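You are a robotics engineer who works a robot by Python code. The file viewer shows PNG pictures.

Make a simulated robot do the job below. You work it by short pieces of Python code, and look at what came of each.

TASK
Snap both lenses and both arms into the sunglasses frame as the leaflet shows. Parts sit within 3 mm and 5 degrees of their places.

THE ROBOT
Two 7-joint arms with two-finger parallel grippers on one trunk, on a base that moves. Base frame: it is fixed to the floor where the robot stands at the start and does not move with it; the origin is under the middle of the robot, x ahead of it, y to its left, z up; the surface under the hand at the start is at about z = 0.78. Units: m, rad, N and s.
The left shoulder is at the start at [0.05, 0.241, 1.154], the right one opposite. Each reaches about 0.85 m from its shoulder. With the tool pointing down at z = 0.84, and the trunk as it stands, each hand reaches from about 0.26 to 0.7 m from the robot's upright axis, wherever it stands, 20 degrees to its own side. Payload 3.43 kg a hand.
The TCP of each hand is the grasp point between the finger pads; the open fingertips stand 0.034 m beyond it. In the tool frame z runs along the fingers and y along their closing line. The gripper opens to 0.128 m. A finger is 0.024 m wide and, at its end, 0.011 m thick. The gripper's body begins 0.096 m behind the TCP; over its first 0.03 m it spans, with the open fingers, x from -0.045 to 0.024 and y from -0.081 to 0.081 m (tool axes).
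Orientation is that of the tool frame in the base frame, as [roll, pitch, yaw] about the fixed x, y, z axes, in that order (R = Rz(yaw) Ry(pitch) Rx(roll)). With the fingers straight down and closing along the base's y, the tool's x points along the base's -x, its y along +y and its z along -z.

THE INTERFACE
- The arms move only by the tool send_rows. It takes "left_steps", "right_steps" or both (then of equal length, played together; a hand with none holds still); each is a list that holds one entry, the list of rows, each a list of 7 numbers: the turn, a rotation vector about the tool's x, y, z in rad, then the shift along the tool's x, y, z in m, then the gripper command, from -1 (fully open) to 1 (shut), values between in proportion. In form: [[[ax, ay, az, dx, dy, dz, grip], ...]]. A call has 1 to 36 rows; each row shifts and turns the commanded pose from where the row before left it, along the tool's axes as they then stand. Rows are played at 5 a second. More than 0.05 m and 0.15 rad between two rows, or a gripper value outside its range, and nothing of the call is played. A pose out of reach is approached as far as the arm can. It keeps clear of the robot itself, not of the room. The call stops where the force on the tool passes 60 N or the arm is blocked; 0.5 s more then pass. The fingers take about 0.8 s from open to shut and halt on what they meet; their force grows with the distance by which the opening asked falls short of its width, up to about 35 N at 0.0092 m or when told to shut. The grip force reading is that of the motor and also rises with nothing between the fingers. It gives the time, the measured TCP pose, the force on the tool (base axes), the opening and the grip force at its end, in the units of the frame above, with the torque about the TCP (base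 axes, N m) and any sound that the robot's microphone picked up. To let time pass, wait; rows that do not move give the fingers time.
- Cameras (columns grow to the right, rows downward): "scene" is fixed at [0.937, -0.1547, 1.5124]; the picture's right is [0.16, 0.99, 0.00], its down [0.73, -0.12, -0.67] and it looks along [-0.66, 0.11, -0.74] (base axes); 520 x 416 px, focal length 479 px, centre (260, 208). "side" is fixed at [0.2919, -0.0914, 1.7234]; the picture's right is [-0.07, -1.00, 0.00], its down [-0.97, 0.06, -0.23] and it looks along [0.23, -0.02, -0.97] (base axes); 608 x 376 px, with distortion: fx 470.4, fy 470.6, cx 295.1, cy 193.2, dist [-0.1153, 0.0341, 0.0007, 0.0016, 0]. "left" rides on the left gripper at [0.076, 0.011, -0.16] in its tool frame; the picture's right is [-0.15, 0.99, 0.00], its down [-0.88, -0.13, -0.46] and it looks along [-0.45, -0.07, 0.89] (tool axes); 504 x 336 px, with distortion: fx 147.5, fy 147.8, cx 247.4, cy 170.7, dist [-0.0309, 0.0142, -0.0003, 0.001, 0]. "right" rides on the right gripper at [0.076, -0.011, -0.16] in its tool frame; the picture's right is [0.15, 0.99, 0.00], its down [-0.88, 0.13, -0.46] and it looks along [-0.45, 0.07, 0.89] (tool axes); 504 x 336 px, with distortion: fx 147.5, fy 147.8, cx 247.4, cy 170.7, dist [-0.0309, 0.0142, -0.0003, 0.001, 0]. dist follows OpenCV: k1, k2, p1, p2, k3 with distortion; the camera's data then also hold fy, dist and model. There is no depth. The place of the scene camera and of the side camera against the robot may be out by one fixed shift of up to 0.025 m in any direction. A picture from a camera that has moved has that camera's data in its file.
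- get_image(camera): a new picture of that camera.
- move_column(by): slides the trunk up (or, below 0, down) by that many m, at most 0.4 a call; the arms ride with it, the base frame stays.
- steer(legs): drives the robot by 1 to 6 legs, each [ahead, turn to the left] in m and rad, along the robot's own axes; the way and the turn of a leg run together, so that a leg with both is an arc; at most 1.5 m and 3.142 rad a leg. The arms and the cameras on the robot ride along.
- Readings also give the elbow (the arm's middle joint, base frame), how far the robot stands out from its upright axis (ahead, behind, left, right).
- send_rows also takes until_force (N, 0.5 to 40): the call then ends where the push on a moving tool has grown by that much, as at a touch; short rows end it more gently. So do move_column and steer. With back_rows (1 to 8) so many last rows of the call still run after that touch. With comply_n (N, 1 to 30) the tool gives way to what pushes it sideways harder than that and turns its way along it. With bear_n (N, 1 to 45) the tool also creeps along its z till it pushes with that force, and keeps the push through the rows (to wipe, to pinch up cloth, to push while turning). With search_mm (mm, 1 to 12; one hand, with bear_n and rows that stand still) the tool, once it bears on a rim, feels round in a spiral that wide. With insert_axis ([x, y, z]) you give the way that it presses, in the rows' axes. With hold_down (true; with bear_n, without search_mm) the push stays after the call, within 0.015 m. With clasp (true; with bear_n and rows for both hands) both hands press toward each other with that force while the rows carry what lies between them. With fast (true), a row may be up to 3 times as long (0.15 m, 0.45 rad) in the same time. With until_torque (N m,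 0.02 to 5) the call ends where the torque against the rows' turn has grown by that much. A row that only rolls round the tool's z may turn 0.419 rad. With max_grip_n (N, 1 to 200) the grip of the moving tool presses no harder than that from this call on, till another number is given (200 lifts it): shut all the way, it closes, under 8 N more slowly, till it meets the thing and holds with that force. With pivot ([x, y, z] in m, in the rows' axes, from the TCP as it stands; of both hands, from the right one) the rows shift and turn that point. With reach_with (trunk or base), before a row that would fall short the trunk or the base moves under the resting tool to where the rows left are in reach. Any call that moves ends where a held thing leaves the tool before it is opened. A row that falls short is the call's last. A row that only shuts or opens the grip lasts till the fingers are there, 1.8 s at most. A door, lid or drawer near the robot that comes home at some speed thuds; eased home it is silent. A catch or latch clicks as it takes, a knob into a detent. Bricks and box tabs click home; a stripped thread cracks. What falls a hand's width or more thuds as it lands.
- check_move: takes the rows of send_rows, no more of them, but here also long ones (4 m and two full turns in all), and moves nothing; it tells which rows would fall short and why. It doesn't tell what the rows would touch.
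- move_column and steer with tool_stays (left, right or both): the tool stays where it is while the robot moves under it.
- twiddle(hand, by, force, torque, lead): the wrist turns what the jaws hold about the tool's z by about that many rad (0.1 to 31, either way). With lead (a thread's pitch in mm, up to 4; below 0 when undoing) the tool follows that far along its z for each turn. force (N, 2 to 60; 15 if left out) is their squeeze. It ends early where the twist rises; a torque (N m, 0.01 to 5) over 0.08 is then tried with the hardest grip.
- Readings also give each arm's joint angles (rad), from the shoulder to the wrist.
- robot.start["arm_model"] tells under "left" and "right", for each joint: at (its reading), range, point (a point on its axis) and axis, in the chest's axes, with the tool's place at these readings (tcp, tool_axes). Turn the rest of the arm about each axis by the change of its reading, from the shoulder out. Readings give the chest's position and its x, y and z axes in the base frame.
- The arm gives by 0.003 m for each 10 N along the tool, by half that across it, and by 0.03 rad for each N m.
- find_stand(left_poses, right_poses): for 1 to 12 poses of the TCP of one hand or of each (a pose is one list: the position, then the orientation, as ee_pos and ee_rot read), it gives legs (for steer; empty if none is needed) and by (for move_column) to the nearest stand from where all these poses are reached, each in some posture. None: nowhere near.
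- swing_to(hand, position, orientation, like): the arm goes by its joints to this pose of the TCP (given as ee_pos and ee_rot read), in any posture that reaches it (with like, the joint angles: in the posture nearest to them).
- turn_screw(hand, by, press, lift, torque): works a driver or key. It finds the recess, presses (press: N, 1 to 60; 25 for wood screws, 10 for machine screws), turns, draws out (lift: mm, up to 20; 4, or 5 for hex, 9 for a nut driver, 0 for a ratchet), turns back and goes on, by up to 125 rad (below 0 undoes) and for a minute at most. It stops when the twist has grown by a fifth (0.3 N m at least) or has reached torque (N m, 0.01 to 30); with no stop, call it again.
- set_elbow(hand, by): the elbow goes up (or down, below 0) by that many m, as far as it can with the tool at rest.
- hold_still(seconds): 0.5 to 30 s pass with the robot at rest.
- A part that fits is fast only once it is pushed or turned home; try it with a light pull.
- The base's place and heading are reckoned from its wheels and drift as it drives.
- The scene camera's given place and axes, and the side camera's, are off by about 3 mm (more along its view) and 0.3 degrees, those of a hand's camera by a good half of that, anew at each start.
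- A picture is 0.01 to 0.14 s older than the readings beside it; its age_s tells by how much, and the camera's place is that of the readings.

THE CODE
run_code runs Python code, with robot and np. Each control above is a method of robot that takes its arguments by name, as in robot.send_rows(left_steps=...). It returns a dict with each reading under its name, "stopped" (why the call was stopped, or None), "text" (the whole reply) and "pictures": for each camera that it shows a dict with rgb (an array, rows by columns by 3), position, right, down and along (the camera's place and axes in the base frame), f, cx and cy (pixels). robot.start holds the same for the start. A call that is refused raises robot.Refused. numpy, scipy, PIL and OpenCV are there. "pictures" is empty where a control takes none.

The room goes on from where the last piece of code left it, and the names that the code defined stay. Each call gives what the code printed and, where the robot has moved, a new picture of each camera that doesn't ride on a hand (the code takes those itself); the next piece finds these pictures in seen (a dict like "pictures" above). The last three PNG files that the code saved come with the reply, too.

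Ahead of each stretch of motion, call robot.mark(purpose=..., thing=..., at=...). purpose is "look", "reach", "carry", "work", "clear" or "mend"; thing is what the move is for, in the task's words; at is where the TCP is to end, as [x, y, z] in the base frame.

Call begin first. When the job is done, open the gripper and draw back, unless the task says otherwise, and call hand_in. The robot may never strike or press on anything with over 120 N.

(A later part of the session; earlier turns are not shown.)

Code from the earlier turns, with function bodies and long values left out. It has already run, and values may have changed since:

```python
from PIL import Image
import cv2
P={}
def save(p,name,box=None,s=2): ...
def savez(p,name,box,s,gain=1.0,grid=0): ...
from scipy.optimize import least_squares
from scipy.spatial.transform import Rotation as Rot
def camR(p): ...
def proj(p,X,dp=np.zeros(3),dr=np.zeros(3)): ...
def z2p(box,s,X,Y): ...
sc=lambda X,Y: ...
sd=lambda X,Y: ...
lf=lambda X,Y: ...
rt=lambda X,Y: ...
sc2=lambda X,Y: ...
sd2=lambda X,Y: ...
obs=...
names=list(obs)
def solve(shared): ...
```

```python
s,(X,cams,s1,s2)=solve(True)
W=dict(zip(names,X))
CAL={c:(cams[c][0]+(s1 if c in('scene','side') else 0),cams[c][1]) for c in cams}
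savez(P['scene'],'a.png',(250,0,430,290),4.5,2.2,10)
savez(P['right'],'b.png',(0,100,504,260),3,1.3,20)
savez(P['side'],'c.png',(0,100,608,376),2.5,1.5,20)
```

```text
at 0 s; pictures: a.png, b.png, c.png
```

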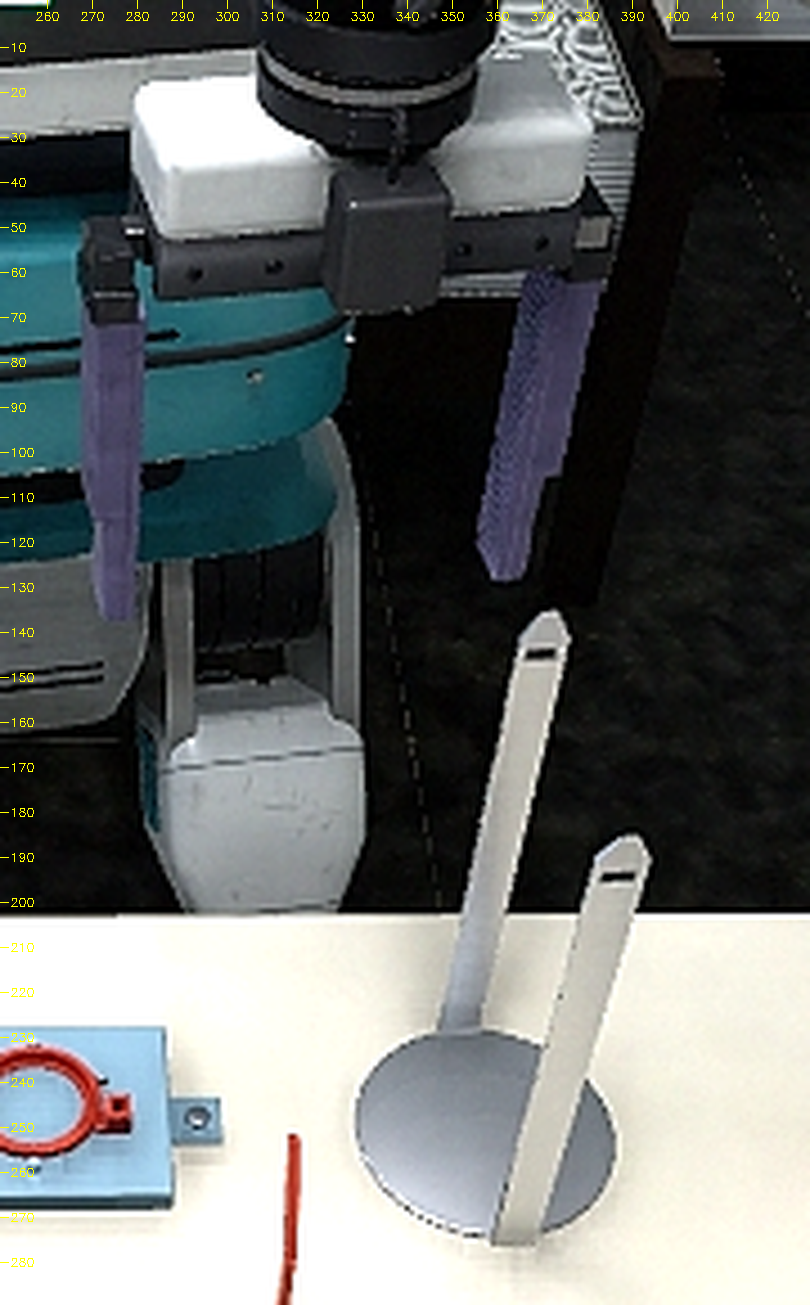

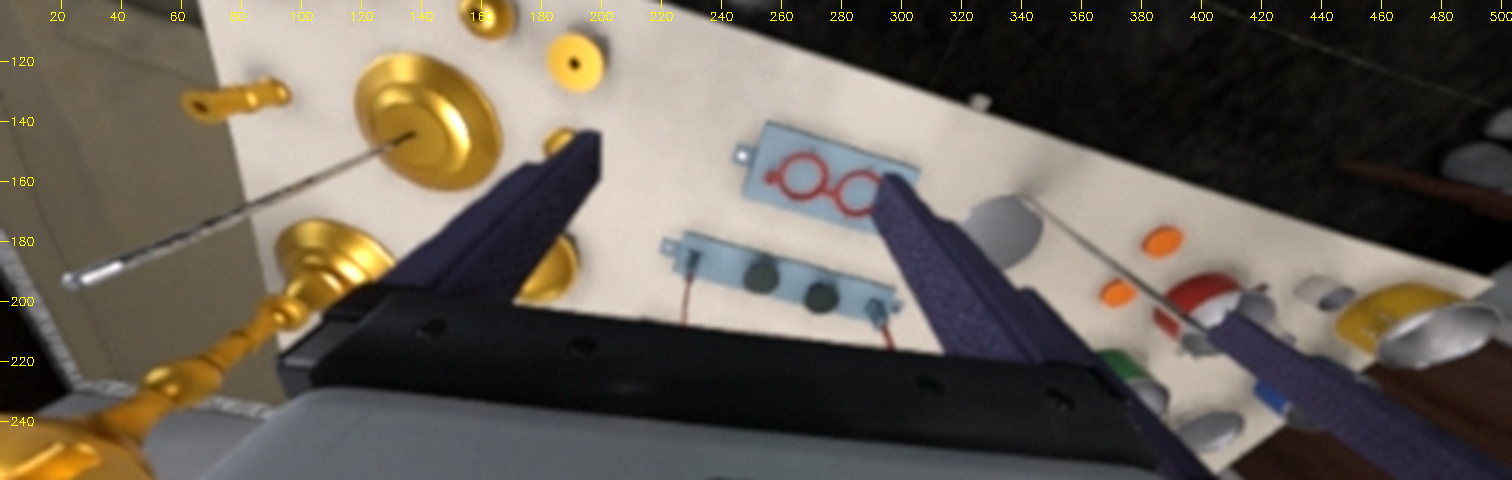

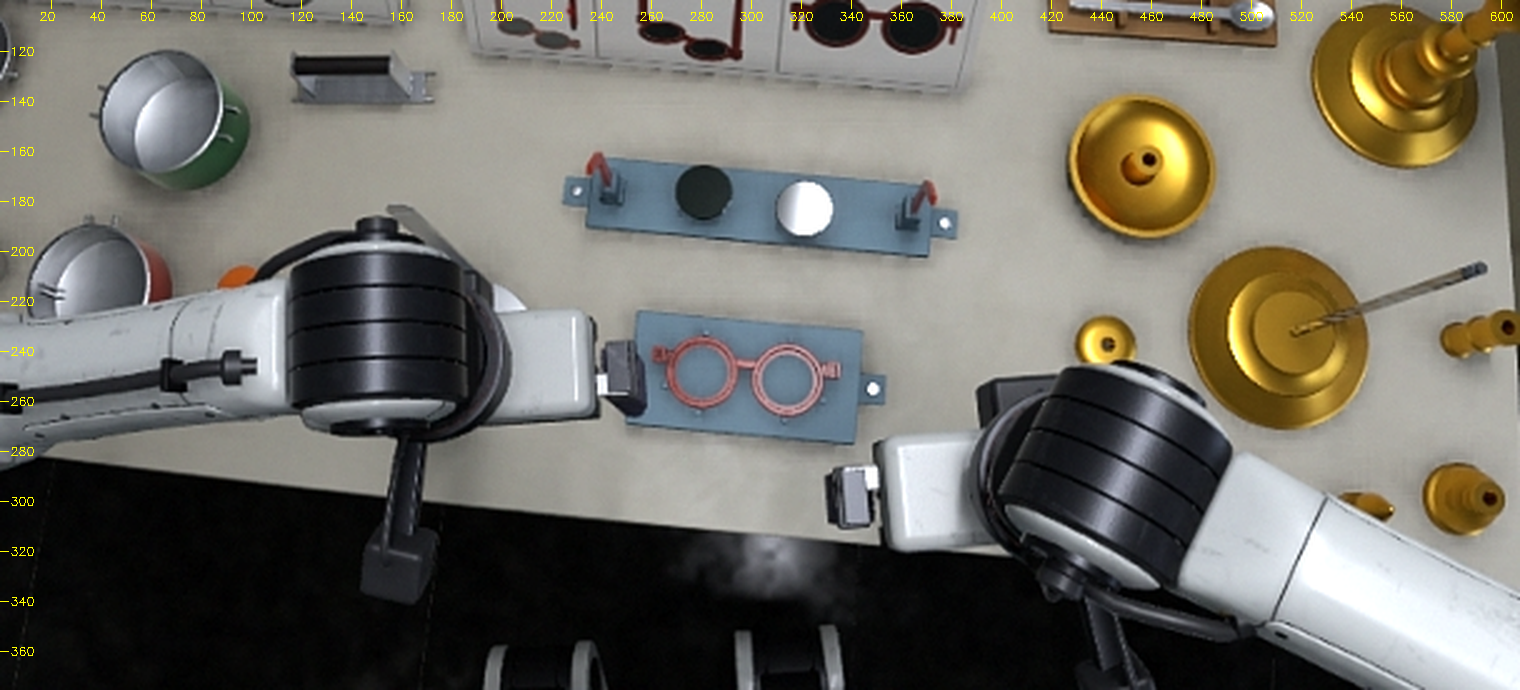

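```python
def ray(p,uv,dp=np.zeros(3),dr=np.zeros(3)):
    K=np.array([[p['f'],0,p['cx']],[0,p.get('fy',p['f']),p['cy']],[0,0,1.]])
    d=np.array(p.get('dist',np.zeros(5)),float)
    xy=cv2.undistortPoints(np.array([[uv]],float),K,d)[0,0]
    R=Rot.from_rotvec(dr).as_matrix()@camR(p)
    v=R.T@np.r_[xy,1]; return np.array(p['position'])+dp, v/np.linalg.norm(v)
def onz(p,uv,z,cal=(np.zeros(3),np.zeros(3))):
    o,v=ray(p,uv,*cal); return o+v*(z-o[2])/v[2]
def above(p,uv,xy,cal):
    o,v=ray(p,uv,*cal); t=(np.array(xy[:2])-o[:2])@v[:2]/(v[:2]@v[:2]); return o+v*t
b=onz(P['scene'],(351.5,229),0.783,CAL['scene']); print('near strip',b,above(P['scene'],(372,135),b,CAL['scene']))
b=onz(P['scene'],(363.5,276),0.781,CAL['scene']); print('far strip',b,above(P['scene'],(390,185),b,CAL['scene']))
b=onz(P['side'],(517,232),0.81,CAL['side']); print('rod',b,above(P['side'],(592,207),b,CAL['side']),above(P['right'],(23,193),b,CAL['right']))
print('leaflet foot',onz(P['side'],(190,122),0.78,CAL['side']),onz(P['side'],(383,136),0.78,CAL['side']))
UU=W['rsL']-W['rsR']+W['jsL']-W['jsR']; yaw=-np.arctan2(UU[0],UU[1]); print(np.degrees(yaw))
U=np.array([np.cos(yaw),np.sin(yaw),0]); V=np.array([-np.sin(yaw),np.cos(yaw),0]); Z=np.array([0,0,1.])
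O=(W['rimL']+W['rimR'])/2; O[2]=0
for n in names: print(n,np.round(1000*np.array([(W[n]-O)@U,(W[n]-O)@V,W[n][2]]),1))
def Rdown(y): return Rot.from_euler('z',y).as_matrix()@np.diag([-1.,1,-1])
def pose(r,h): return np.array(r[h+'_ee_pos']),Rot.from_euler('xyz',r[h+'_ee_rot']).as_matrix()
def row(p0,R0,p1,R1,g): return list(Rot.from_matrix(R0.T@R1).as_rotvec())+list(R0.T@(p1-p0))+[float(g)]
last=robot.start
p0,R0=pose(last,'right'); Rw=Rdown(yaw)
pts=[W['lensL']+[0,0,0.1],W['lensL']+[0,0,0.03],W['rimL']+[0,0,0.034],W['bendL']+[0,0,0.06],W['sockL']+[0,0,0.1],W['bendR']+[0,0,0.06]]
rows=[];p,R=p0,R0
for q in pts: rows.append(row(p,R,q,Rw,0)); p,R=q,Rw
pl,Rl=pose(last,'left')
rl=[row(pl,Rl,np.array([0.30,0.27,1.12]),Rl,-1)]+[[0]*6+[-1]]*5
print(robot.check_move(right_steps=[rows],left_steps=[rl])['text'])
```

```text
near strip [0.3941 0.1186 0.783 ] [0.3936 0.1177 1.0165]
far strip [0.5015 0.1091 0.781 ] [0.5018 0.1095 1.0134]
rod [ 0.4043 -0.5381  0.81  ] [ 0.4042 -0.5381  1.0581] [ 0.4035 -0.5386  1.0563]
leaflet foot [0.691  0.1072 0.78  ] [ 0.6308 -0.2991  0.78  ]
-9.13635564688597
jsR [   0.4 -102.1  781.6]
jsL [  0.6 101.6 781.6]
rsR [ 140.3 -151.9  780.9]
rsL [140.  151.3 782. ]
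jnR [-43.1 -89.4 788.4]
jnL [-43.5  89.5 788.2]
jfL [ 45.4  89.9 787.7]
jfR [ 45.1 -89.6 787.9]
rnR [ 111.5 -139.   785. ]
rnL [111.  139.5 785.2]
rfL [169.5 139.5 784.6]
rfR [ 169.5 -138.8  784.3]
lensR [136.6 -35.4 801.8]
lensL [142.7  45.8 801.4]
rimR [ -0.1 -33.5 793.4]
rimL [  0.1  33.5 793.6]
sockR [ 10.1 -67.9 800.4]
sockL [ 10.1  68.1 800.7]
tipR [ 118.6 -120.2  924.9]
tipL [118.5 120.2 925.5]
bendR [ 141.4 -119.9  888.6]
bendL [140.9 120.7 887.9]
holdR [ 141.4 -121.   820.9]
holdL [140.2 121.1 820.7]
right hand would fall short: row 1, 2, 3, 4, 5, 6 (row 1: joint 1, 2 at its end (1 is at the shoulder); short by 0.141 m and 0.07 rad; another posture of the arm reaches the last pose; with reach_with the robot looks for a place from which the rows are in reach)
at 0 s; pictures: scene, side
```

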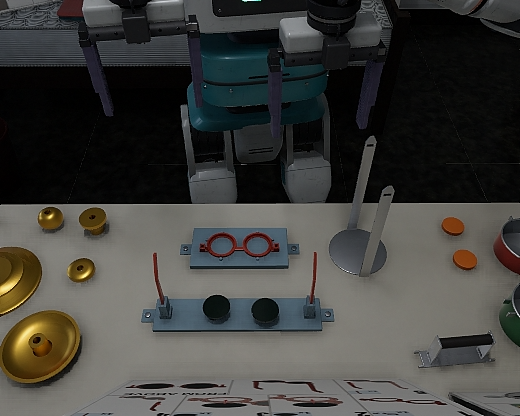

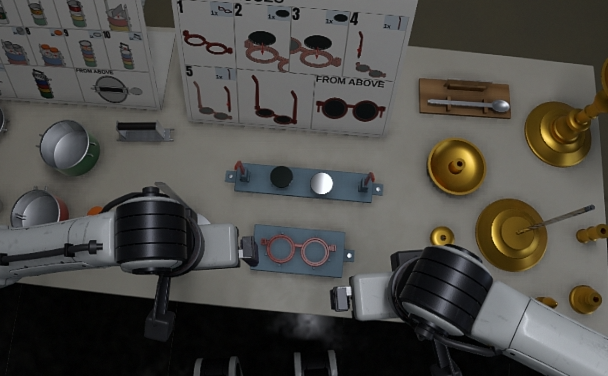

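```python
AM=robot.start['arm_model']
def fk(h,q,chest=np.array([-0.0011,0.0003,1.1529])):
    m=AM[h]; T=np.eye(4); pts=[]
    for i in range(7):
        p=np.array(m['point'][i]); a=np.array(m['axis'][i]); a=a/np.linalg.norm(a)
        pts.append(T[:3,:3]@p+T[:3,3]+chest)
        R=Rot.from_rotvec(a*(q[i]-m['at'][i])).as_matrix(); A=np.eye(4); A[:3,:3]=R; A[:3,3]=p-R@p; T=T@A
    Rt=np.array(m['tool_axes']).T
    return T[:3,:3]@np.array(m['tcp'])+T[:3,3]+chest, T[:3,:3]@Rt, np.array(pts)
def ik(h,p,R,q0,w=0.01,ez=None):
    rg=np.array(AM[h]['range'])
    def f(q):
        pp,RR,pts=fk(h,q)
        r=np.r_[(pp-p)*10,Rot.from_matrix(R.T@RR).as_rotvec()*3,w*(q-q0)]
        if ez is not None: r=np.r_[r,(pts[3][2]-ez)*1]
        return r
    s=least_squares(f,np.clip(q0,rg[:,0]+0.06,rg[:,1]-0.06),bounds=(rg[:,0]+0.05,rg[:,1]-0.05))
    pp,RR,pts=fk(h,s.x); return s.x,np.linalg.norm(pp-p),pts[3]
qr=np.array(last['right_joint angles']); ql=np.array(last['left_joint angles'])
tg={'lensL':W['lensL']+[0,0,0.032],'lensL+':W['lensL']+[0,0,0.1],'rimL':W['rimL']+[0,0,0.034],'lensR':W['lensR']+[0,0,0.032],'rimR':W['rimR']+[0,0,0.034],'armL':W['bendL']+[0,0,0.0],'armL+':W['bendL']+[0,0,0.06],'sockL':W['sockL']+[0,0,0.1],'armR+':W['bendR']+[0,0,0.06],'sockR':W['sockR']+[0,0,0.1]}
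for n,t in tg.items():
    print(n)
    print('  R same ',*ik('right',t,Rw,qr))
    print('  R other',*ik('right',t,Rw,np.array([2.0,0.4,-1.9,1.4,-0.8,1.4,-1.6])))
    print('  L      ',*ik('left',t,Rw,ql))
```

```text
lensL
  R same  [-1.1019  2.5156  0.8274  1.8159 -1.296   0.8337 -1.9994] 0.11689246482313295 [ 0.2868 -0.4106  1.2582]
  R other [ 1.706   0.1745 -2.125   1.1508 -1.2069  1.1552 -2.1212] 3.9473661179656365e-06 [ 0.3558 -0.2779  1.184 ]
  L       [ 1.408  -0.3231 -1.5785  0.488   1.459  -1.4552  0.6587] 3.903423147432661e-05 [0.3326 0.1241 1.1062]
lensL+
  R same  [-1.1019  2.5156  0.9735  1.7619 -1.2552  1.0064 -2.013 ] 0.09368892671761679 [ 0.2867 -0.4091  1.2608]
  R other [ 1.8225  0.2043 -2.072   1.1926 -1.1586  1.2649 -2.1214] 3.419654625208943e-06 [ 0.3488 -0.2866  1.2201]
  L       [ 1.5251 -0.2842 -1.5266  0.5797  1.4991 -1.5652  0.7038] 2.9136267641858373e-05 [0.3406 0.1354 1.1405]
rimL
  R same  [-1.1019  2.5156  0.8413  2.1103 -1.4569  0.8554 -1.6655] 0.07954360855156968 [ 0.2868 -0.4104  1.2585]
  R other [ 1.8195  0.3118 -2.1572  1.8123 -1.4371  1.029  -1.5899] 3.6783611987557227e-06 [ 0.3426 -0.3201  1.216 ]
  L       [ 1.3634  0.0121 -1.6136  1.4497  1.37   -1.5019  1.2897] 4.227125703100609e-06 [0.3523 0.2252 1.0882]
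lensR
  R same  [-1.1019  2.5156  0.7499  1.7537 -1.255   0.8689 -2.1003] 0.06986362854000458 [ 0.2867 -0.4115  1.257 ]
  R other [ 1.7589  0.4111 -2.1578  1.3755 -1.2752  1.1159 -2.1384] 2.0933248754863067e-06 [ 0.3367 -0.3495  1.1964]
  L       [ 1.3957 -0.3514 -1.5706  0.642   1.4189 -1.407   0.8416] 0.02666386593529533 [0.3287 0.116  1.1034]
rimR
  R same  [-1.1019  2.5156  0.7663  2.0877 -1.4667  0.8732 -1.7064] 0.03904493585117232 [ 0.2868 -0.4113  1.2572]
  R other [ 1.8399  0.5271 -2.1956  1.9533 -1.5205  1.0377 -1.6437] 4.4760760804140965e-06 [ 0.3182 -0.3828  1.215 ]
  L       [ 1.3698 -0.2049 -1.6322  1.2325  1.3913 -1.4874  1.2916] 6.666158847974254e-06 [0.342  0.1589 1.0919]
armL
  R same  [-1.1019  2.5156  0.9915  1.8344 -1.2877  0.9109 -1.9285] 0.14263309717341172 [ 0.2867 -0.4089  1.2611]
  R other [ 1.746  -0.0361 -2.068   0.922  -1.1121  1.2939 -2.1337] 7.834302679337074e-06 [ 0.355  -0.2121  1.1974]
  L       [ 1.4918 -0.018  -1.5227  0.8774  1.4785 -1.5583  0.7347] 1.388615173726972e-05 [0.3576 0.2159 1.1295]
armL+
  R same  [-1.1019  2.5156  1.1146  1.7894 -1.2531  1.0452 -1.9377] 0.12765836680082876 [ 0.2864 -0.408   1.2633]
  R other [ 1.843  -0.0263 -2.0229  0.9211 -1.0702  1.3924 -2.1436] 7.88753006661777e-06 [ 0.3493 -0.2147  1.2277]
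  L       [ 1.5863 -0.02   -1.4739  0.8765  1.5209 -1.6549  0.7358] 1.3941093201758198e-05 [0.3583 0.2154 1.1597]
sockL
  R same  [-1.1019  2.5156  1.0537  2.0566 -1.3411  1.0308 -1.6892] 0.07704780949115486 [ 0.2866 -0.4084  1.2622]
  R other [ 1.9362  0.2492 -2.0556  1.7273 -1.252   1.1519 -1.66  ] 2.2681107469775787e-06 [ 0.3369 -0.3002  1.2531]
  L       [ 1.472   0.1127 -1.5054  1.535   1.4706 -1.6212  1.2571] 3.232317979458616e-06 [0.3578 0.2565 1.1236]
armR+
  R same  [-1.0884  2.5156  0.9217  1.4914 -1.1398  1.2785 -2.3089] 1.1503710018865138e-05 [ 0.2853 -0.4096  1.2631]
  R other [ 1.9795  0.6652 -2.0967  1.4915 -1.224   1.3461 -2.2802] 2.215976385735768e-06 [ 0.2865 -0.4186  1.2448]
  L       [ 1.6326 -0.3514 -1.5706  0.7969  1.6156 -1.4257  0.9903] 0.06588720756371123 [0.3325 0.116  1.1705]
sockR
  R same  [-1.0447  2.5156  0.8776  2.0131 -1.3095  1.0826 -1.8093] 8.258638002177293e-06 [ 0.2804 -0.41    1.2725]
  R other [ 1.9915  0.6865 -2.1307  2.0132 -1.3844  1.1863 -1.7833] 4.039051103114799e-06 [ 0.2819 -0.4243  1.2455]
  L       [ 1.5032 -0.3295 -1.5443  1.0852  1.4916 -1.5837  1.2539] 8.85090160343529e-06 [0.3351 0.1223 1.1341]
at 0 s; pictures: none, as the robot has not moved
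```

```python
for t in [np.array([0.46,-0.10,0.97]),np.array([0.42,-0.10,0.93]),np.array([0.545,-0.085,0.99])]:
    q1,e,el=ik('right',t,Rw,np.array([2.0,0.4,-1.9,1.4,-0.8,1.4,-1.6]))
    print(t,q1,e,el)
    for a in np.linspace(0,1,11):
        p,R,pts=fk('right',qr+(q1-qr)*a)
        print('  ',round(a,1),p,'toolz',R[:,2],'elbow',pts[3],'wrist',pts[5])
pl,Rl=pose(last,'left')
for t in ([0.30,0.27,1.12],[0.33,0.24,1.12],[0.30,0.22,1.10]):
    print(t,*ik('left',np.array(t),Rl,ql))
```

```text
[ 0.46 -0.1   0.97] [ 2.0334  0.4266 -2.0087  1.6769 -1.1654  1.314  -1.8784] 1.5129073763104135e-06 [ 0.312  -0.3527  1.2746]
   0.0 [ 0.3028 -0.215   1.0799] toolz [ 0.0013  0.0032 -1.    ] elbow [ 0.126  -0.4542  1.3651] wrist [ 0.3024 -0.2158  1.3159]
   0.1 [ 0.3284 -0.2656  1.0962] toolz [ 0.0947  0.1549 -0.9834] elbow [ 0.0758 -0.4956  1.3286] wrist [ 0.306  -0.3021  1.3283]
   0.2 [ 0.3444 -0.3018  1.0949] toolz [ 0.1694  0.3183 -0.9327] elbow [ 0.0466 -0.5266  1.2748] wrist [ 0.3043 -0.377   1.315 ]
   0.3 [ 0.3603 -0.3136  1.0786] toolz [ 0.205   0.4773 -0.8545] elbow [ 0.0437 -0.5453  1.2144] wrist [ 0.3119 -0.4262  1.2802]
   0.4 [ 0.38   -0.2963  1.0561] toolz [ 0.186   0.6124 -0.7684] elbow [ 0.0673 -0.5509  1.1594] wrist [ 0.3361 -0.4408  1.2374]
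   0.5 [ 0.4001 -0.2531  1.036 ] toolz [ 0.1111  0.7021 -0.7033] elbow [ 0.1125 -0.5432  1.1207] wrist [ 0.3739 -0.4188  1.202 ]
   0.6 [ 0.4141 -0.1942  1.0208] toolz [-0.0004  0.7256 -0.6881] elbow [ 0.17  -0.523  1.106] wrist [ 0.4142 -0.3655  1.1832]
   0.7 [ 0.4191 -0.1352  1.007 ] toolz [-0.1091  0.6668 -0.7372] elbow [ 0.2286 -0.4918  1.118 ] wrist [ 0.4449 -0.2925  1.1809]
   0.8 [ 0.4205 -0.0923  0.9901] toolz [-0.1662  0.5191 -0.8384] elbow [ 0.2772 -0.4515  1.1549] wrist [ 0.4597 -0.2148  1.188 ]
   0.9 [ 0.4305 -0.0787  0.9729] toolz [-0.1325  0.2893 -0.948 ] elbow [ 0.3068 -0.4044  1.2101] wrist [ 0.4617 -0.147   1.1967]
   1.0 [ 0.46 -0.1   0.97] toolz [-0. -0. -1.] elbow [ 0.312  -0.3527  1.2746] wrist [ 0.46  -0.1    1.206]
[ 0.42 -0.1   0.93] [ 2.0062  0.46   -2.0505  1.8592 -1.2555  1.214  -1.735 ] 2.7386616155952206e-06 [ 0.3118 -0.3626  1.265 ]
   0.0 [ 0.3028 -0.215   1.0799] toolz [ 0.0013  0.0032 -1.    ] elbow [ 0.126  -0.4542  1.3651] wrist [ 0.3024 -0.2158  1.3159]
   0.1 [ 0.3257 -0.2645  1.091 ] toolz [ 0.0912  0.1456 -0.9851] elbow [ 0.0764 -0.4951  1.3293] wrist [ 0.3042 -0.2989  1.3234]
   0.2 [ 0.3398 -0.2975  1.0853] toolz [ 0.1621  0.3014 -0.9396] elbow [ 0.047  -0.5258  1.2765] wrist [ 0.3015 -0.3686  1.307 ]
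   0.3 [ 0.3537 -0.3048  1.0664] toolz [ 0.1957  0.4551 -0.8687] elbow [ 0.0431 -0.5447  1.217 ] wrist [ 0.3075 -0.4123  1.2714]
   0.4 [ 0.3705 -0.2835  1.0428] toolz [ 0.1781  0.5874 -0.7895] elbow [ 0.065  -0.5509  1.1622] wrist [ 0.3284 -0.4221  1.2291]
   0.5 [ 0.3862 -0.2377  1.0222] toolz [ 0.1078  0.6765 -0.7286] elbow [ 0.1083 -0.5443  1.1227] wrist [ 0.3607 -0.3973  1.1941]
   0.6 [ 0.3946 -0.1782  1.0059] toolz [ 0.0024  0.7012 -0.7129] elbow [ 0.1643 -0.5255  1.1061] wrist [ 0.394  -0.3437  1.1741]
   0.7 [ 0.3934 -0.1207  0.9894] toolz [-0.1012  0.6457 -0.7569] elbow [ 0.2222 -0.4959  1.1155] wrist [ 0.4172 -0.2731  1.1681]
   0.8 [ 0.3887 -0.0812  0.9679] toolz [-0.1566  0.5032 -0.8499] elbow [ 0.2715 -0.4575  1.1494] wrist [ 0.4256 -0.2     1.1685]
   0.9 [ 0.3935 -0.0724  0.9435] toolz [-0.1259  0.2808 -0.9515] elbow [ 0.3032 -0.4124  1.2021] wrist [ 0.4231 -0.1387  1.168 ]
   1.0 [ 0.42 -0.1   0.93] toolz [-0. -0. -1.] elbow [ 0.3118 -0.3626  1.265 ] wrist [ 0.42  -0.1    1.166]
[ 0.545 -0.085  0.99 ] [ 1.964   0.2389 -2.0018  1.207  -1.0915  1.4191 -2.135 ] 3.291788867083343e-06 [ 0.3343 -0.2966  1.2622]
   0.0 [ 0.3028 -0.215   1.0799] toolz [ 0.0013  0.0032 -1.    ] elbow [ 0.126  -0.4542  1.3651] wrist [ 0.3024 -0.2158  1.3159]
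   0.1 [ 0.3385 -0.2702  1.1038] toolz [ 0.1044  0.1869 -0.9768] elbow [ 0.0767 -0.4989  1.3236] wrist [ 0.3139 -0.3143  1.3343]
   0.2 [ 0.3618 -0.3166  1.1048] toolz [ 0.1892  0.3711 -0.9091] elbow [ 0.0501 -0.5309  1.2642] wrist [ 0.3172 -0.4042  1.3194]
   0.3 [ 0.3842 -0.3383  1.0842] toolz [ 0.2278  0.5408 -0.8097] elbow [ 0.0515 -0.5481  1.1986] wrist [ 0.3304 -0.4659  1.2752]
   0.4 [ 0.4118 -0.3258  1.0527] toolz [ 0.2022  0.6795 -0.7052] elbow [ 0.0809 -0.5496  1.14  ] wrist [ 0.364  -0.4861  1.2191]
   0.5 [ 0.4413 -0.2804  1.023 ] toolz [ 0.1122  0.7687 -0.6297] elbow [ 0.1322 -0.5354  1.0999] wrist [ 0.4148 -0.4618  1.1716]
   0.6 [ 0.465  -0.214   1.0011] toolz [-0.0196  0.7881 -0.6152] elbow [ 0.195  -0.5067  1.0861] wrist [ 0.4695 -0.4     1.1463]
   0.7 [ 0.4787 -0.1454  0.9854] toolz [-0.1473  0.7206 -0.6775] elbow [ 0.2568 -0.4657  1.1008] wrist [ 0.5134 -0.3154  1.1453]
   0.8 [ 0.4884 -0.0941  0.9728] toolz [-0.2129  0.5581 -0.802 ] elbow [ 0.3059 -0.415   1.1407] wrist [ 0.5386 -0.2258  1.162 ]
   0.9 [ 0.5074 -0.0734  0.9683] toolz [-0.1678  0.3087 -0.9363] elbow [ 0.3332 -0.3576  1.198 ] wrist [ 0.5469 -0.1462  1.1893]
   1.0 [ 0.545 -0.085  0.99 ] toolz [ 0.  0. -1.] elbow [ 0.3343 -0.2966  1.2622] wrist [ 0.545 -0.085  1.226]
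[0.3, 0.27, 1.12] [ 2.1135  1.1349 -1.4115  2.1575  2.1544 -1.9571  1.1582] 8.265076631887767e-06 [0.1747 0.5141 1.2325]
[0.33, 0.24, 1.12] [ 1.9937  0.9918 -1.3293  2.0692  2.0885 -1.9571  1.209 ] 5.149525988460409e-06 [0.2164 0.4903 1.2336]
[0.3, 0.22, 1.1] [ 1.8513  0.9652 -1.1703  2.2062  2.1042 -1.9571  1.38  ] 4.1680060775001675e-06 [0.2309 0.4858 1.2135]
at 0 s; pictures: none, as the robot has not moved
```

```python
from scipy.interpolate import CubicSpline, PchipInterpolator
from scipy.spatial.transform import Slerp
def g_of(w): return float(np.clip(1-2*w/0.128,-1,1))
def bez(ctrl,n=200):
    c=np.array(ctrl,float); t=np.linspace(0,1,n)[:,None,None]; q=np.repeat(c[None],n,0)
    while q.shape[1]>1: q=q[:,:-1]*(1-t)+q[:,1:]*t
    return q[:,0]
def mkrows(p0,R0,curve,R1,g0,g1,n=None,vmax=0.035,gspan=(0,1)):
    d=np.r_[0,np.cumsum(np.linalg.norm(np.diff(curve,axis=0),axis=1))]; L=d[-1]
    ang=Rot.from_matrix(R0.T@R1).magnitude()
    if n is None: n=int(max(2,np.ceil(L*1.5/vmax),np.ceil(ang*1.5/0.12)))
    sl=Slerp([0,1],Rot.from_matrix([R0,R1])); rows=[];p,R=p0,R0; pts=[]
    for k in range(1,n+1):
        t=k/n; s=3*t*t-2*t**3
        q=np.array([np.interp(s*L,d,curve[:,i]) for i in range(3)]); RR=sl([min(1,s)]).as_matrix()[0]
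        g=g1 if t>gspan[0] else g0
        rows.append(row(p,R,q,RR,g)); p,R=q,RR; pts.append(q)
    return rows,np.array(pts)
def show(r,h='right'):
    print('t',r['clock'],'stop',r['stopped'],'pos',r[h+'_ee_pos'],'rot',r[h+'_ee_rot'],'F',r[h+'_ft_force'],'M',r[h+'_moment'],'w',r[h+'_gripper_width'],'gf',r[h+'_gripper_force'])
    for l in r['text'].split('\n'):
        if not l.startswith(('left_','right_','clock','trunk travel','robot x','stands out','chest ')): print('   >',l)
pl,Rl=pose(last,'left')
rows,pts=mkrows(pl,Rl,bez([pl,[0.335,0.04,1.095],[0.31,0.21,1.095]]),Rl,-1,-1,vmax=0.042)
print(pts)
ck=robot.check_move(left_steps=[rows])['text']; print(ck)
if 'would fall short' not in ck:
    robot.mark(purpose='clear',thing='sunglasses frame',at=[0.31,0.21,1.095])
    last=robot.send_rows(left_steps=[rows]); show(last,'left'); print(last['chest position'])
    if not last['stopped']:
        t=np.array([0.43,-0.095,0.92])
        q1,e,el=ik('right',t,Rw,np.array([2.0,0.4,-1.9,1.4,-0.8,1.4,-1.6]))
        robot.mark(purpose='reach',thing='left lens',at=list(t))
        last=robot.swing_to(hand='right',position=list(t),orientation=list(Rot.from_matrix(Rw).as_euler('xyz')),like=list(q1))
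        print(last['text'])
```

```text
[[0.3649 0.0382 1.0642]
 [0.3516 0.0515 1.076 ]
 [0.3387 0.0787 1.0852]
 [0.3284 0.1131 1.0907]
 [0.3205 0.1484 1.0935]
 [0.3148 0.1795 1.0947]
 [0.3113 0.2016 1.095 ]
 [0.31   0.21   1.095 ]]
every row is in reach
t 2.0 stop None pos [0.3084, 0.2114, 1.0953] rot [-3.14, 0.001, 3.141] F [0.5, -0.1, 0.6] M [-0.01, 0.0, 0.03] w 0.1282 gf 0.1
   > left joints allow a turn about the tool's z of: [4.363, -1.745]
[-0.0011, 0.0003, 1.1529]
Traceback (most recent call last):
  File "code9", line 35, in <module>
    last=robot.swing_to(hand='right',position=list(t),orientation=list(Rot.from_matrix(Rw).as_euler('xyz')),like=list(q1))
Refused: it found no way there; nothing moved
at 2 s; pictures: scene, side
```

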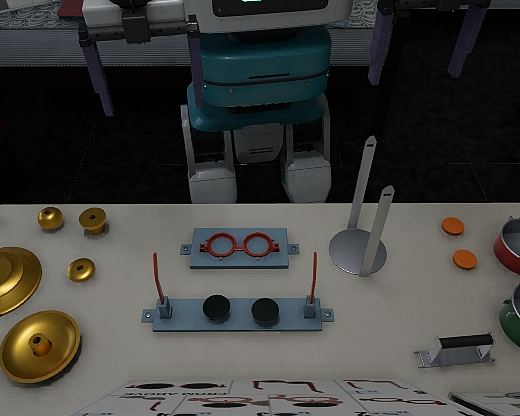

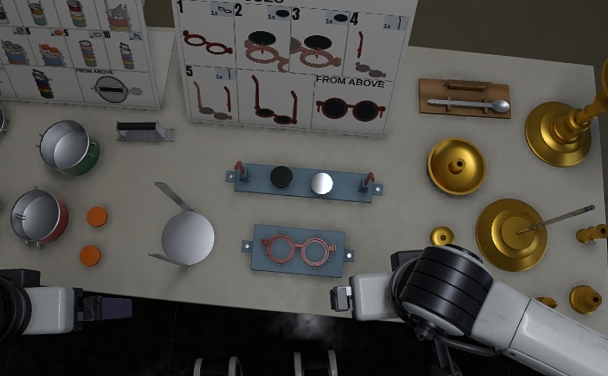

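```python
P['side2']=seen['side']; P['scene2']=seen['scene']
for t in ([0.42,-0.11,0.95],[0.42,-0.12,0.98],[0.40,-0.14,1.0],[0.40,-0.15,1.04]):
    t=np.array(t)
    q1,e,el=ik('right',t,Rw,np.array([2.0,0.4,-1.9,1.4,-0.8,1.4,-1.6]))
    robot.mark(purpose='reach',thing='left lens',at=[float(x) for x in t])
    try:
        last=robot.swing_to(hand='right',position=[float(x) for x in t],orientation=[float(x) for x in Rot.from_matrix(Rw).as_euler('xyz')],like=[float(x) for x in q1])
        print(t,q1); print(last['text']); break
    except robot.Refused as ex: print(t,q1,ex)
```

```text
[ 0.42 -0.11  0.95] [ 2.0407  0.4989 -2.0296  1.8689 -1.2264  1.2572 -1.7628] it found no way there; nothing moved
[ 0.42 -0.12  0.98] [ 2.0885  0.5385 -1.9951  1.8669 -1.1798  1.3235 -1.7981] it found no way there; nothing moved
[ 0.4  -0.14  1.  ] [ 2.1386  0.6281 -1.9695  1.9541 -1.1617  1.3734 -1.7895] it found no way there; nothing moved
[ 0.4  -0.15  1.04] [ 2.1952  0.6592 -1.9189  1.9193 -1.096   1.4692 -1.8334] it found no way there; nothing moved
at 2 s; pictures: scene, side
```

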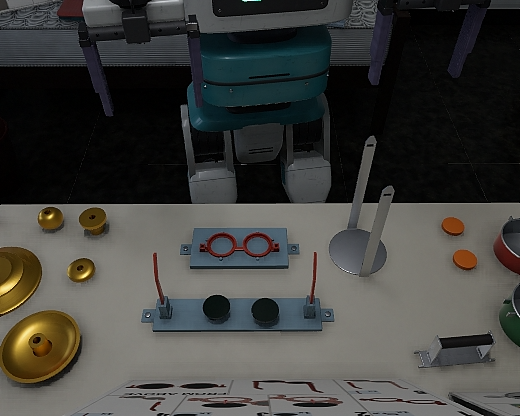

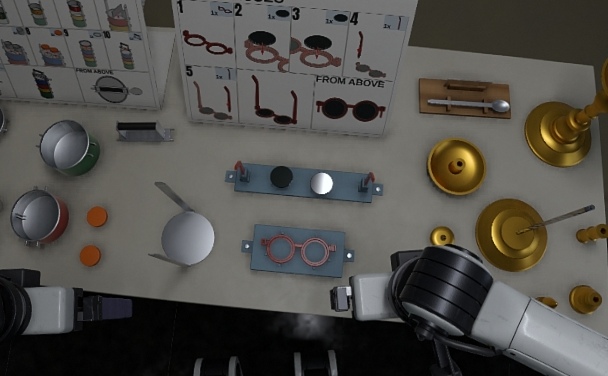

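```python
eul=[float(x) for x in Rot.from_matrix(Rw).as_euler('xyz')]; print(eul)
poses=[[float(x) for x in t]+eul for t in tg.values()]
for kw in ({'right_poses':poses},{'left_poses':poses}):
    try: print(list(kw),robot.find_stand(**kw)['text'])
    except Exception as ex: print(ex)
for h in ('right','left'):
    p0,R0=pose(last,h)
    for n,t in list(tg.items())+[('over',np.array([0.43,-0.095,0.92]))]:
        print(h,n,robot.check_move(**{h+'_steps':[[row(p0,R0,t,Rw,-1)]]})['text'])
```

```text
[3.141592653589793, 0.0, 2.982133165918457]
['right_poses'] legs: [[0.0, 0.785], [0.1061, 0.0], [0.0, -0.785]]
by: 0.0
['left_poses'] legs: [[0.0, -1.25], [0.2372, 0.0], [0.0, 1.25]]
by: 0.0
right lensL right hand would fall short: row 1 (row 1: joint 1, 2 at its end (1 is at the shoulder); short by 0.167 m and 0.07 rad; another posture of the arm reaches the last pose; with reach_with the robot looks for a place from which the rows are in reach)
right lensL+ right hand would fall short: row 1 (row 1: joint 1, 2 at its end (1 is at the shoulder); short by 0.141 m and 0.07 rad; another posture of the arm reaches the last pose; with reach_with the robot looks for a place from which the rows are in reach)
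right rimL right hand would fall short: row 1 (row 1: joint 1, 2 at its end (1 is at the shoulder); short by 0.111 m and 0.07 rad; another posture of the arm reaches the last pose; with reach_with the robot looks for a place from which the rows are in reach)
right lensR right hand would fall short: row 1 (row 1: joint 1, 2 at its end (1 is at the shoulder); short by 0.096 m and 0.035 rad; another posture of the arm reaches the last pose; with reach_with the robot looks for a place from which the rows are in reach)
right rimR right hand would fall short: row 1 (row 1: joint 1, 2 at its end (1 is at the shoulder); short by 0.045 m and 0.017 rad; another posture of the arm reaches the last pose; with reach_with the robot looks for a place from which the rows are in reach)
right armL right hand would fall short: row 1 (row 1: joint 1, 2 at its end (1 is at the shoulder); short by 0.21 m and 0.087 rad; another posture of the arm reaches the last pose; with reach_with the robot looks for a place from which the rows are in reach)
right armL+ right hand would fall short: row 1 (row 1: joint 1, 2 at its end (1 is at the shoulder); short by 0.194 m and 0.087 rad; another posture of the arm reaches the last pose; with reach_with the robot looks for a place from which the rows are in reach)
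right sockL right hand would fall short: row 1 (row 1: joint 1, 2 at its end (1 is at the shoulder); short by 0.111 m and 0.07 rad; another posture of the arm reaches the last pose; with reach_with the robot looks for a place from which the rows are in reach)
right armR+ every row is in reach
right sockR every row is in reach
right over right hand would fall short: row 1 (row 1: joint 1, 2 at its end (1 is at the shoulder); short by 0.051 m and 0.035 rad; another posture of the arm reaches the last pose; with reach_with the robot looks for a place from which the rows are in reach)
left lensL every row is in reach
left lensL+ every row is in reach
left rimL every row is in reach
left lensR left hand would fall short: row 1 (row 1: the arm would meet the robot's body; short by 0.056 m and 0.017 rad; no clear posture reaches the last pose from here; it does with the tool turned by [-0.087, -0.524, 0.0] rad about the base axes; with reach_with the robot looks for a place from which the rows are in reach)
left rimR every row is in reach
left armL every row is in reach
left armL+ every row is in reach
left sockL every row is in reach
left armR+ left hand would fall short: row 1 (row 1: the arm would meet the robot's body; short by 0.122 m and 0.035 rad; no clear posture reaches the last pose from here; it does with the tool turned by [-0.419, -0.314, 0.0] rad about the base axes; with reach_with the robot looks for a place from which the rows are in reach)
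left sockR left hand would fall short: row 1 (row 1: the arm would meet the robot's body; short by 0.006 m and 0.0 rad; no clear posture reaches the last pose from here; it does with the tool turned by [-0.262, 0.035, 0.0] rad about the base axes; with reach_with the robot looks for a place from which the rows are in reach)
left over every row is in reach
at 2 s; pictures: scene, side
```

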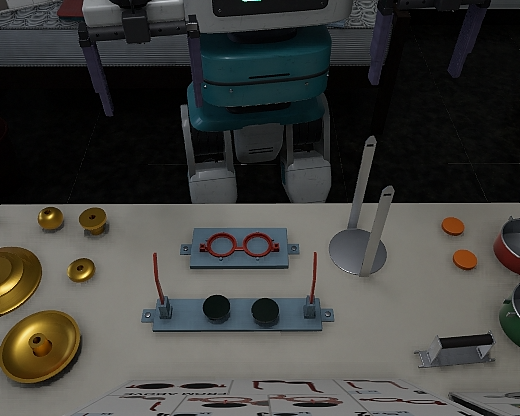

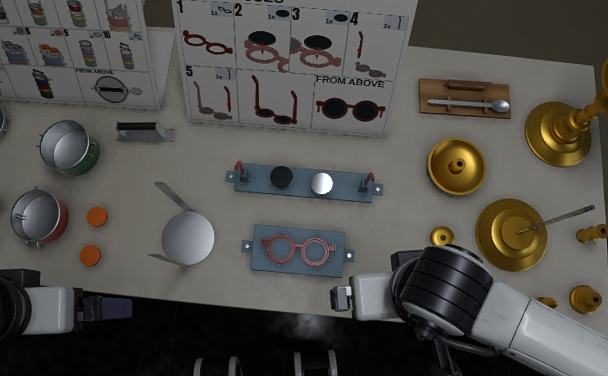

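```python
def segdist(a,b,c,d):
    s=np.linspace(0,1,25)[:,None]; A=a+(b-a)*s; B=c+(d-c)*s
    return np.linalg.norm(A[:,None]-B[None],axis=2).min()
rod=(np.array([0.404,-0.538,0.8]),np.array([0.404,-0.538,1.06]))
done=False
for t in ([0.44,-0.10,0.97],[0.42,-0.14,1.0],[0.40,-0.20,1.0],[0.38,-0.24,1.03]):
    t=np.array(t)
    for ez in (1.40,1.36,1.32,1.27,1.22,1.17):
        q1,e,el=ik('right',t,Rw,np.array([2.0,0.4,-1.9,1.4,-0.8,1.4,-1.6]),ez=ez)
        if e>0.002: continue
        dm=9;tilt=0
        for a in np.linspace(0,1,21):
            p,R,pts=fk('right',qr+(q1-qr)*a)
            dm=min(dm,segdist(pts[3],pts[5],*rod),segdist(pts[5],p,*rod)); tilt=max(tilt,np.degrees(np.arccos(-R[2,2].clip(-1,1))))
        if dm<0.13: print('skip',t,ez,dm); continue
        robot.mark(purpose='reach',thing='left lens',at=[float(x) for x in t])
        try:
            last=robot.swing_to(hand='right',position=[float(x) for x in t],orientation=eul,like=[float(x) for x in q1])
            print(t,q1); print(last['text']); done=True; break
        except robot.Refused as ex: print(t,ez,q1,round(dm,3),round(tilt),ex)
    if done: break
```

```text
[ 0.44 -0.1   0.97] 1.4 [ 2.4189  0.1596 -2.5156  1.7634 -0.6499  0.9282 -2.138 ] 0.179 64 it found no way there; nothing moved
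[ 0.44 -0.1   0.97] 1.36 [ 2.3618  0.2297 -2.4283  1.7628 -0.772   0.9885 -2.0532] 0.179 61 it found no way there; nothing moved
[ 0.44 -0.1   0.97] 1.32 [ 2.2109  0.3646 -2.2142  1.7628 -1.0052  1.1468 -1.9069] 0.178 52 it found no way there; nothing moved
[ 0.44 -0.1   0.97] 1.27 [ 2.0205  0.4644 -1.9646  1.7628 -1.2024  1.3317 -1.8085] 0.176 45 it found no way there; nothing moved
[ 0.44 -0.1   0.97] 1.22 [ 1.8249  0.5125 -1.7186  1.7628 -1.3577  1.5088 -1.755 ] 0.172 38 it found no way there; nothing moved
[ 0.44 -0.1   0.97] 1.17 [ 1.6277  0.5169 -1.4738  1.7628 -1.498   1.6841 -1.7298] 0.164 33 it found no way there; nothing moved
[ 0.42 -0.14  1.  ] 1.4 [ 2.5195  0.3113 -2.5156  1.8751 -0.7038  0.9966 -2.1443] 0.194 59 it found no way there; nothing moved
[ 0.42 -0.14  1.  ] 1.36 [ 2.4173  0.4243 -2.3656  1.875  -0.8726  1.1046 -2.021 ] 0.196 54 it found no way there; nothing moved
[ 0.42 -0.14  1.  ] 1.32 [ 2.2631  0.5377 -2.1574  1.875  -1.0451  1.2546 -1.9074] 0.196 47 it found no way there; nothing moved
[ 0.42 -0.14  1.  ] 1.27 [ 2.0572  0.6225 -1.8967  1.875  -1.2044  1.433  -1.82  ] 0.193 40 it found no way there; nothing moved
[ 0.42 -0.14  1.  ] [ 1.8407  0.6566 -1.6311  1.875  -1.3357  1.6072 -1.766 ]
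clock: 6.3
left_ee_pos: [0.3086, 0.2111, 1.0955]
left_ee_rot: [3.141, 0.001, 3.141]
left_ft_force: [-0.8, 0.2, -0.2]
left_moment: [-0.02, 0.01, 0.01]
left_gripper_width: 0.1282
left_gripper_force: 0.0
left_joint angles: [1.948, 0.953, -1.319, 2.189, 2.094, -1.878, 1.347]
left_elbow: [0.2319, 0.4846, 1.23]
right_ee_pos: [0.4191, -0.1405, 0.9992]
right_ee_rot: [-3.14, 0.001, 2.982]
right_ft_force: [0.2, 0.3, 0.1]
right_moment: [-0.02, -0.01, -0.01]
right_gripper_width: 0.128
right_gripper_force: 0.1
right_joint angles: [1.805, 0.66, -1.59, 1.881, -1.358, 1.632, -1.754]
right_elbow: [0.3017, -0.4146, 1.2144]
trunk travel left (down, up): [-0.325, 0.076]
robot x, y, heading: [0.0029, 0.0011, 0.001]
stands out: [0.467, 0.28, 0.546, 0.473]
chest position: [-0.0011, 0.0005, 1.1531]
chest axes: [[1.0, 0.0, 0.0], [0.0, 1.0, -0.0002], [0.0, 0.0002, 1.0]]
at 6 s; pictures: scene, side
```

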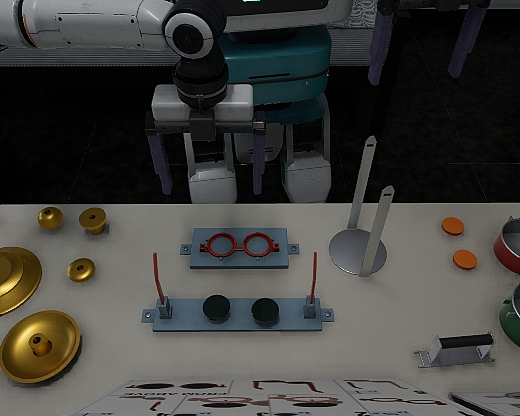

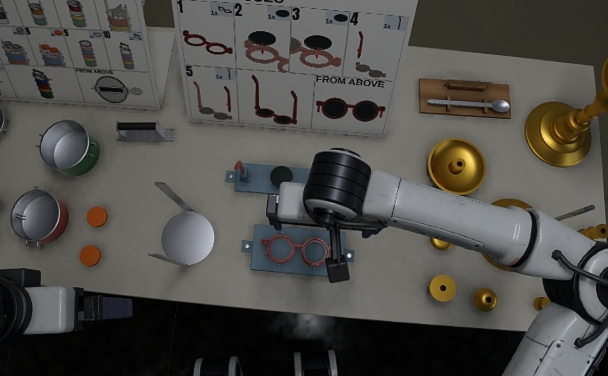

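```python
S={}
def snap(tag,cams=('right','scene','side'),n=3):
    d={}
    for c in cams:
        ims=[]
        for k in range(n):
            r=robot.get_image(camera=c); ims.append(np.asarray(r['pictures'][c]['rgb']).astype(np.float32))
        p=dict(r['pictures'][c]); p['rgb']=np.mean(ims,0); d[c]=p
    rr=r if 'right_ee_pos' in r else last
    d['pose']=pose(rr,'right'); d['w']=rr['right_gripper_width']; S[tag]=d; return d
d=snap('s1',('right','scene','side','left'))
print(d['pose'],{k:v for k,v in d['right'].items() if k!='rgb'})
savez(d['right'],'a.png',(170,90,350,220),8,1.2,10)
savez(d['scene'],'b.png',(130,90,290,215),9,2.5,10)
savez(d['left'],'c.png',(30,100,210,230),8,1.3,10)
```

```text
(array([ 0.4191, -0.1405,  0.9992]), array([[-0.9873,  0.1589,  0.0007],
       [ 0.1589,  0.9873, -0.0017],
       [-0.001 , -0.0016, -1.    ]])) {'position': array([ 0.3432, -0.1385,  1.159 ]), 'right': array([ 0.0145,  0.9999, -0.0014]), 'down': array([ 0.8887, -0.0123,  0.4582]), 'along': array([ 0.4581, -0.0079, -0.8889]), 'f': 147.5, 'cx': 247.4, 'cy': 170.7, 'fy': 147.8, 'dist': array([-0.0309,  0.0142, -0.0003,  0.001 ,  0.    ]), 'model': 'radial', 'age_s': 0.07}
at 6 s; pictures: a.png, b.png, c.png
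```

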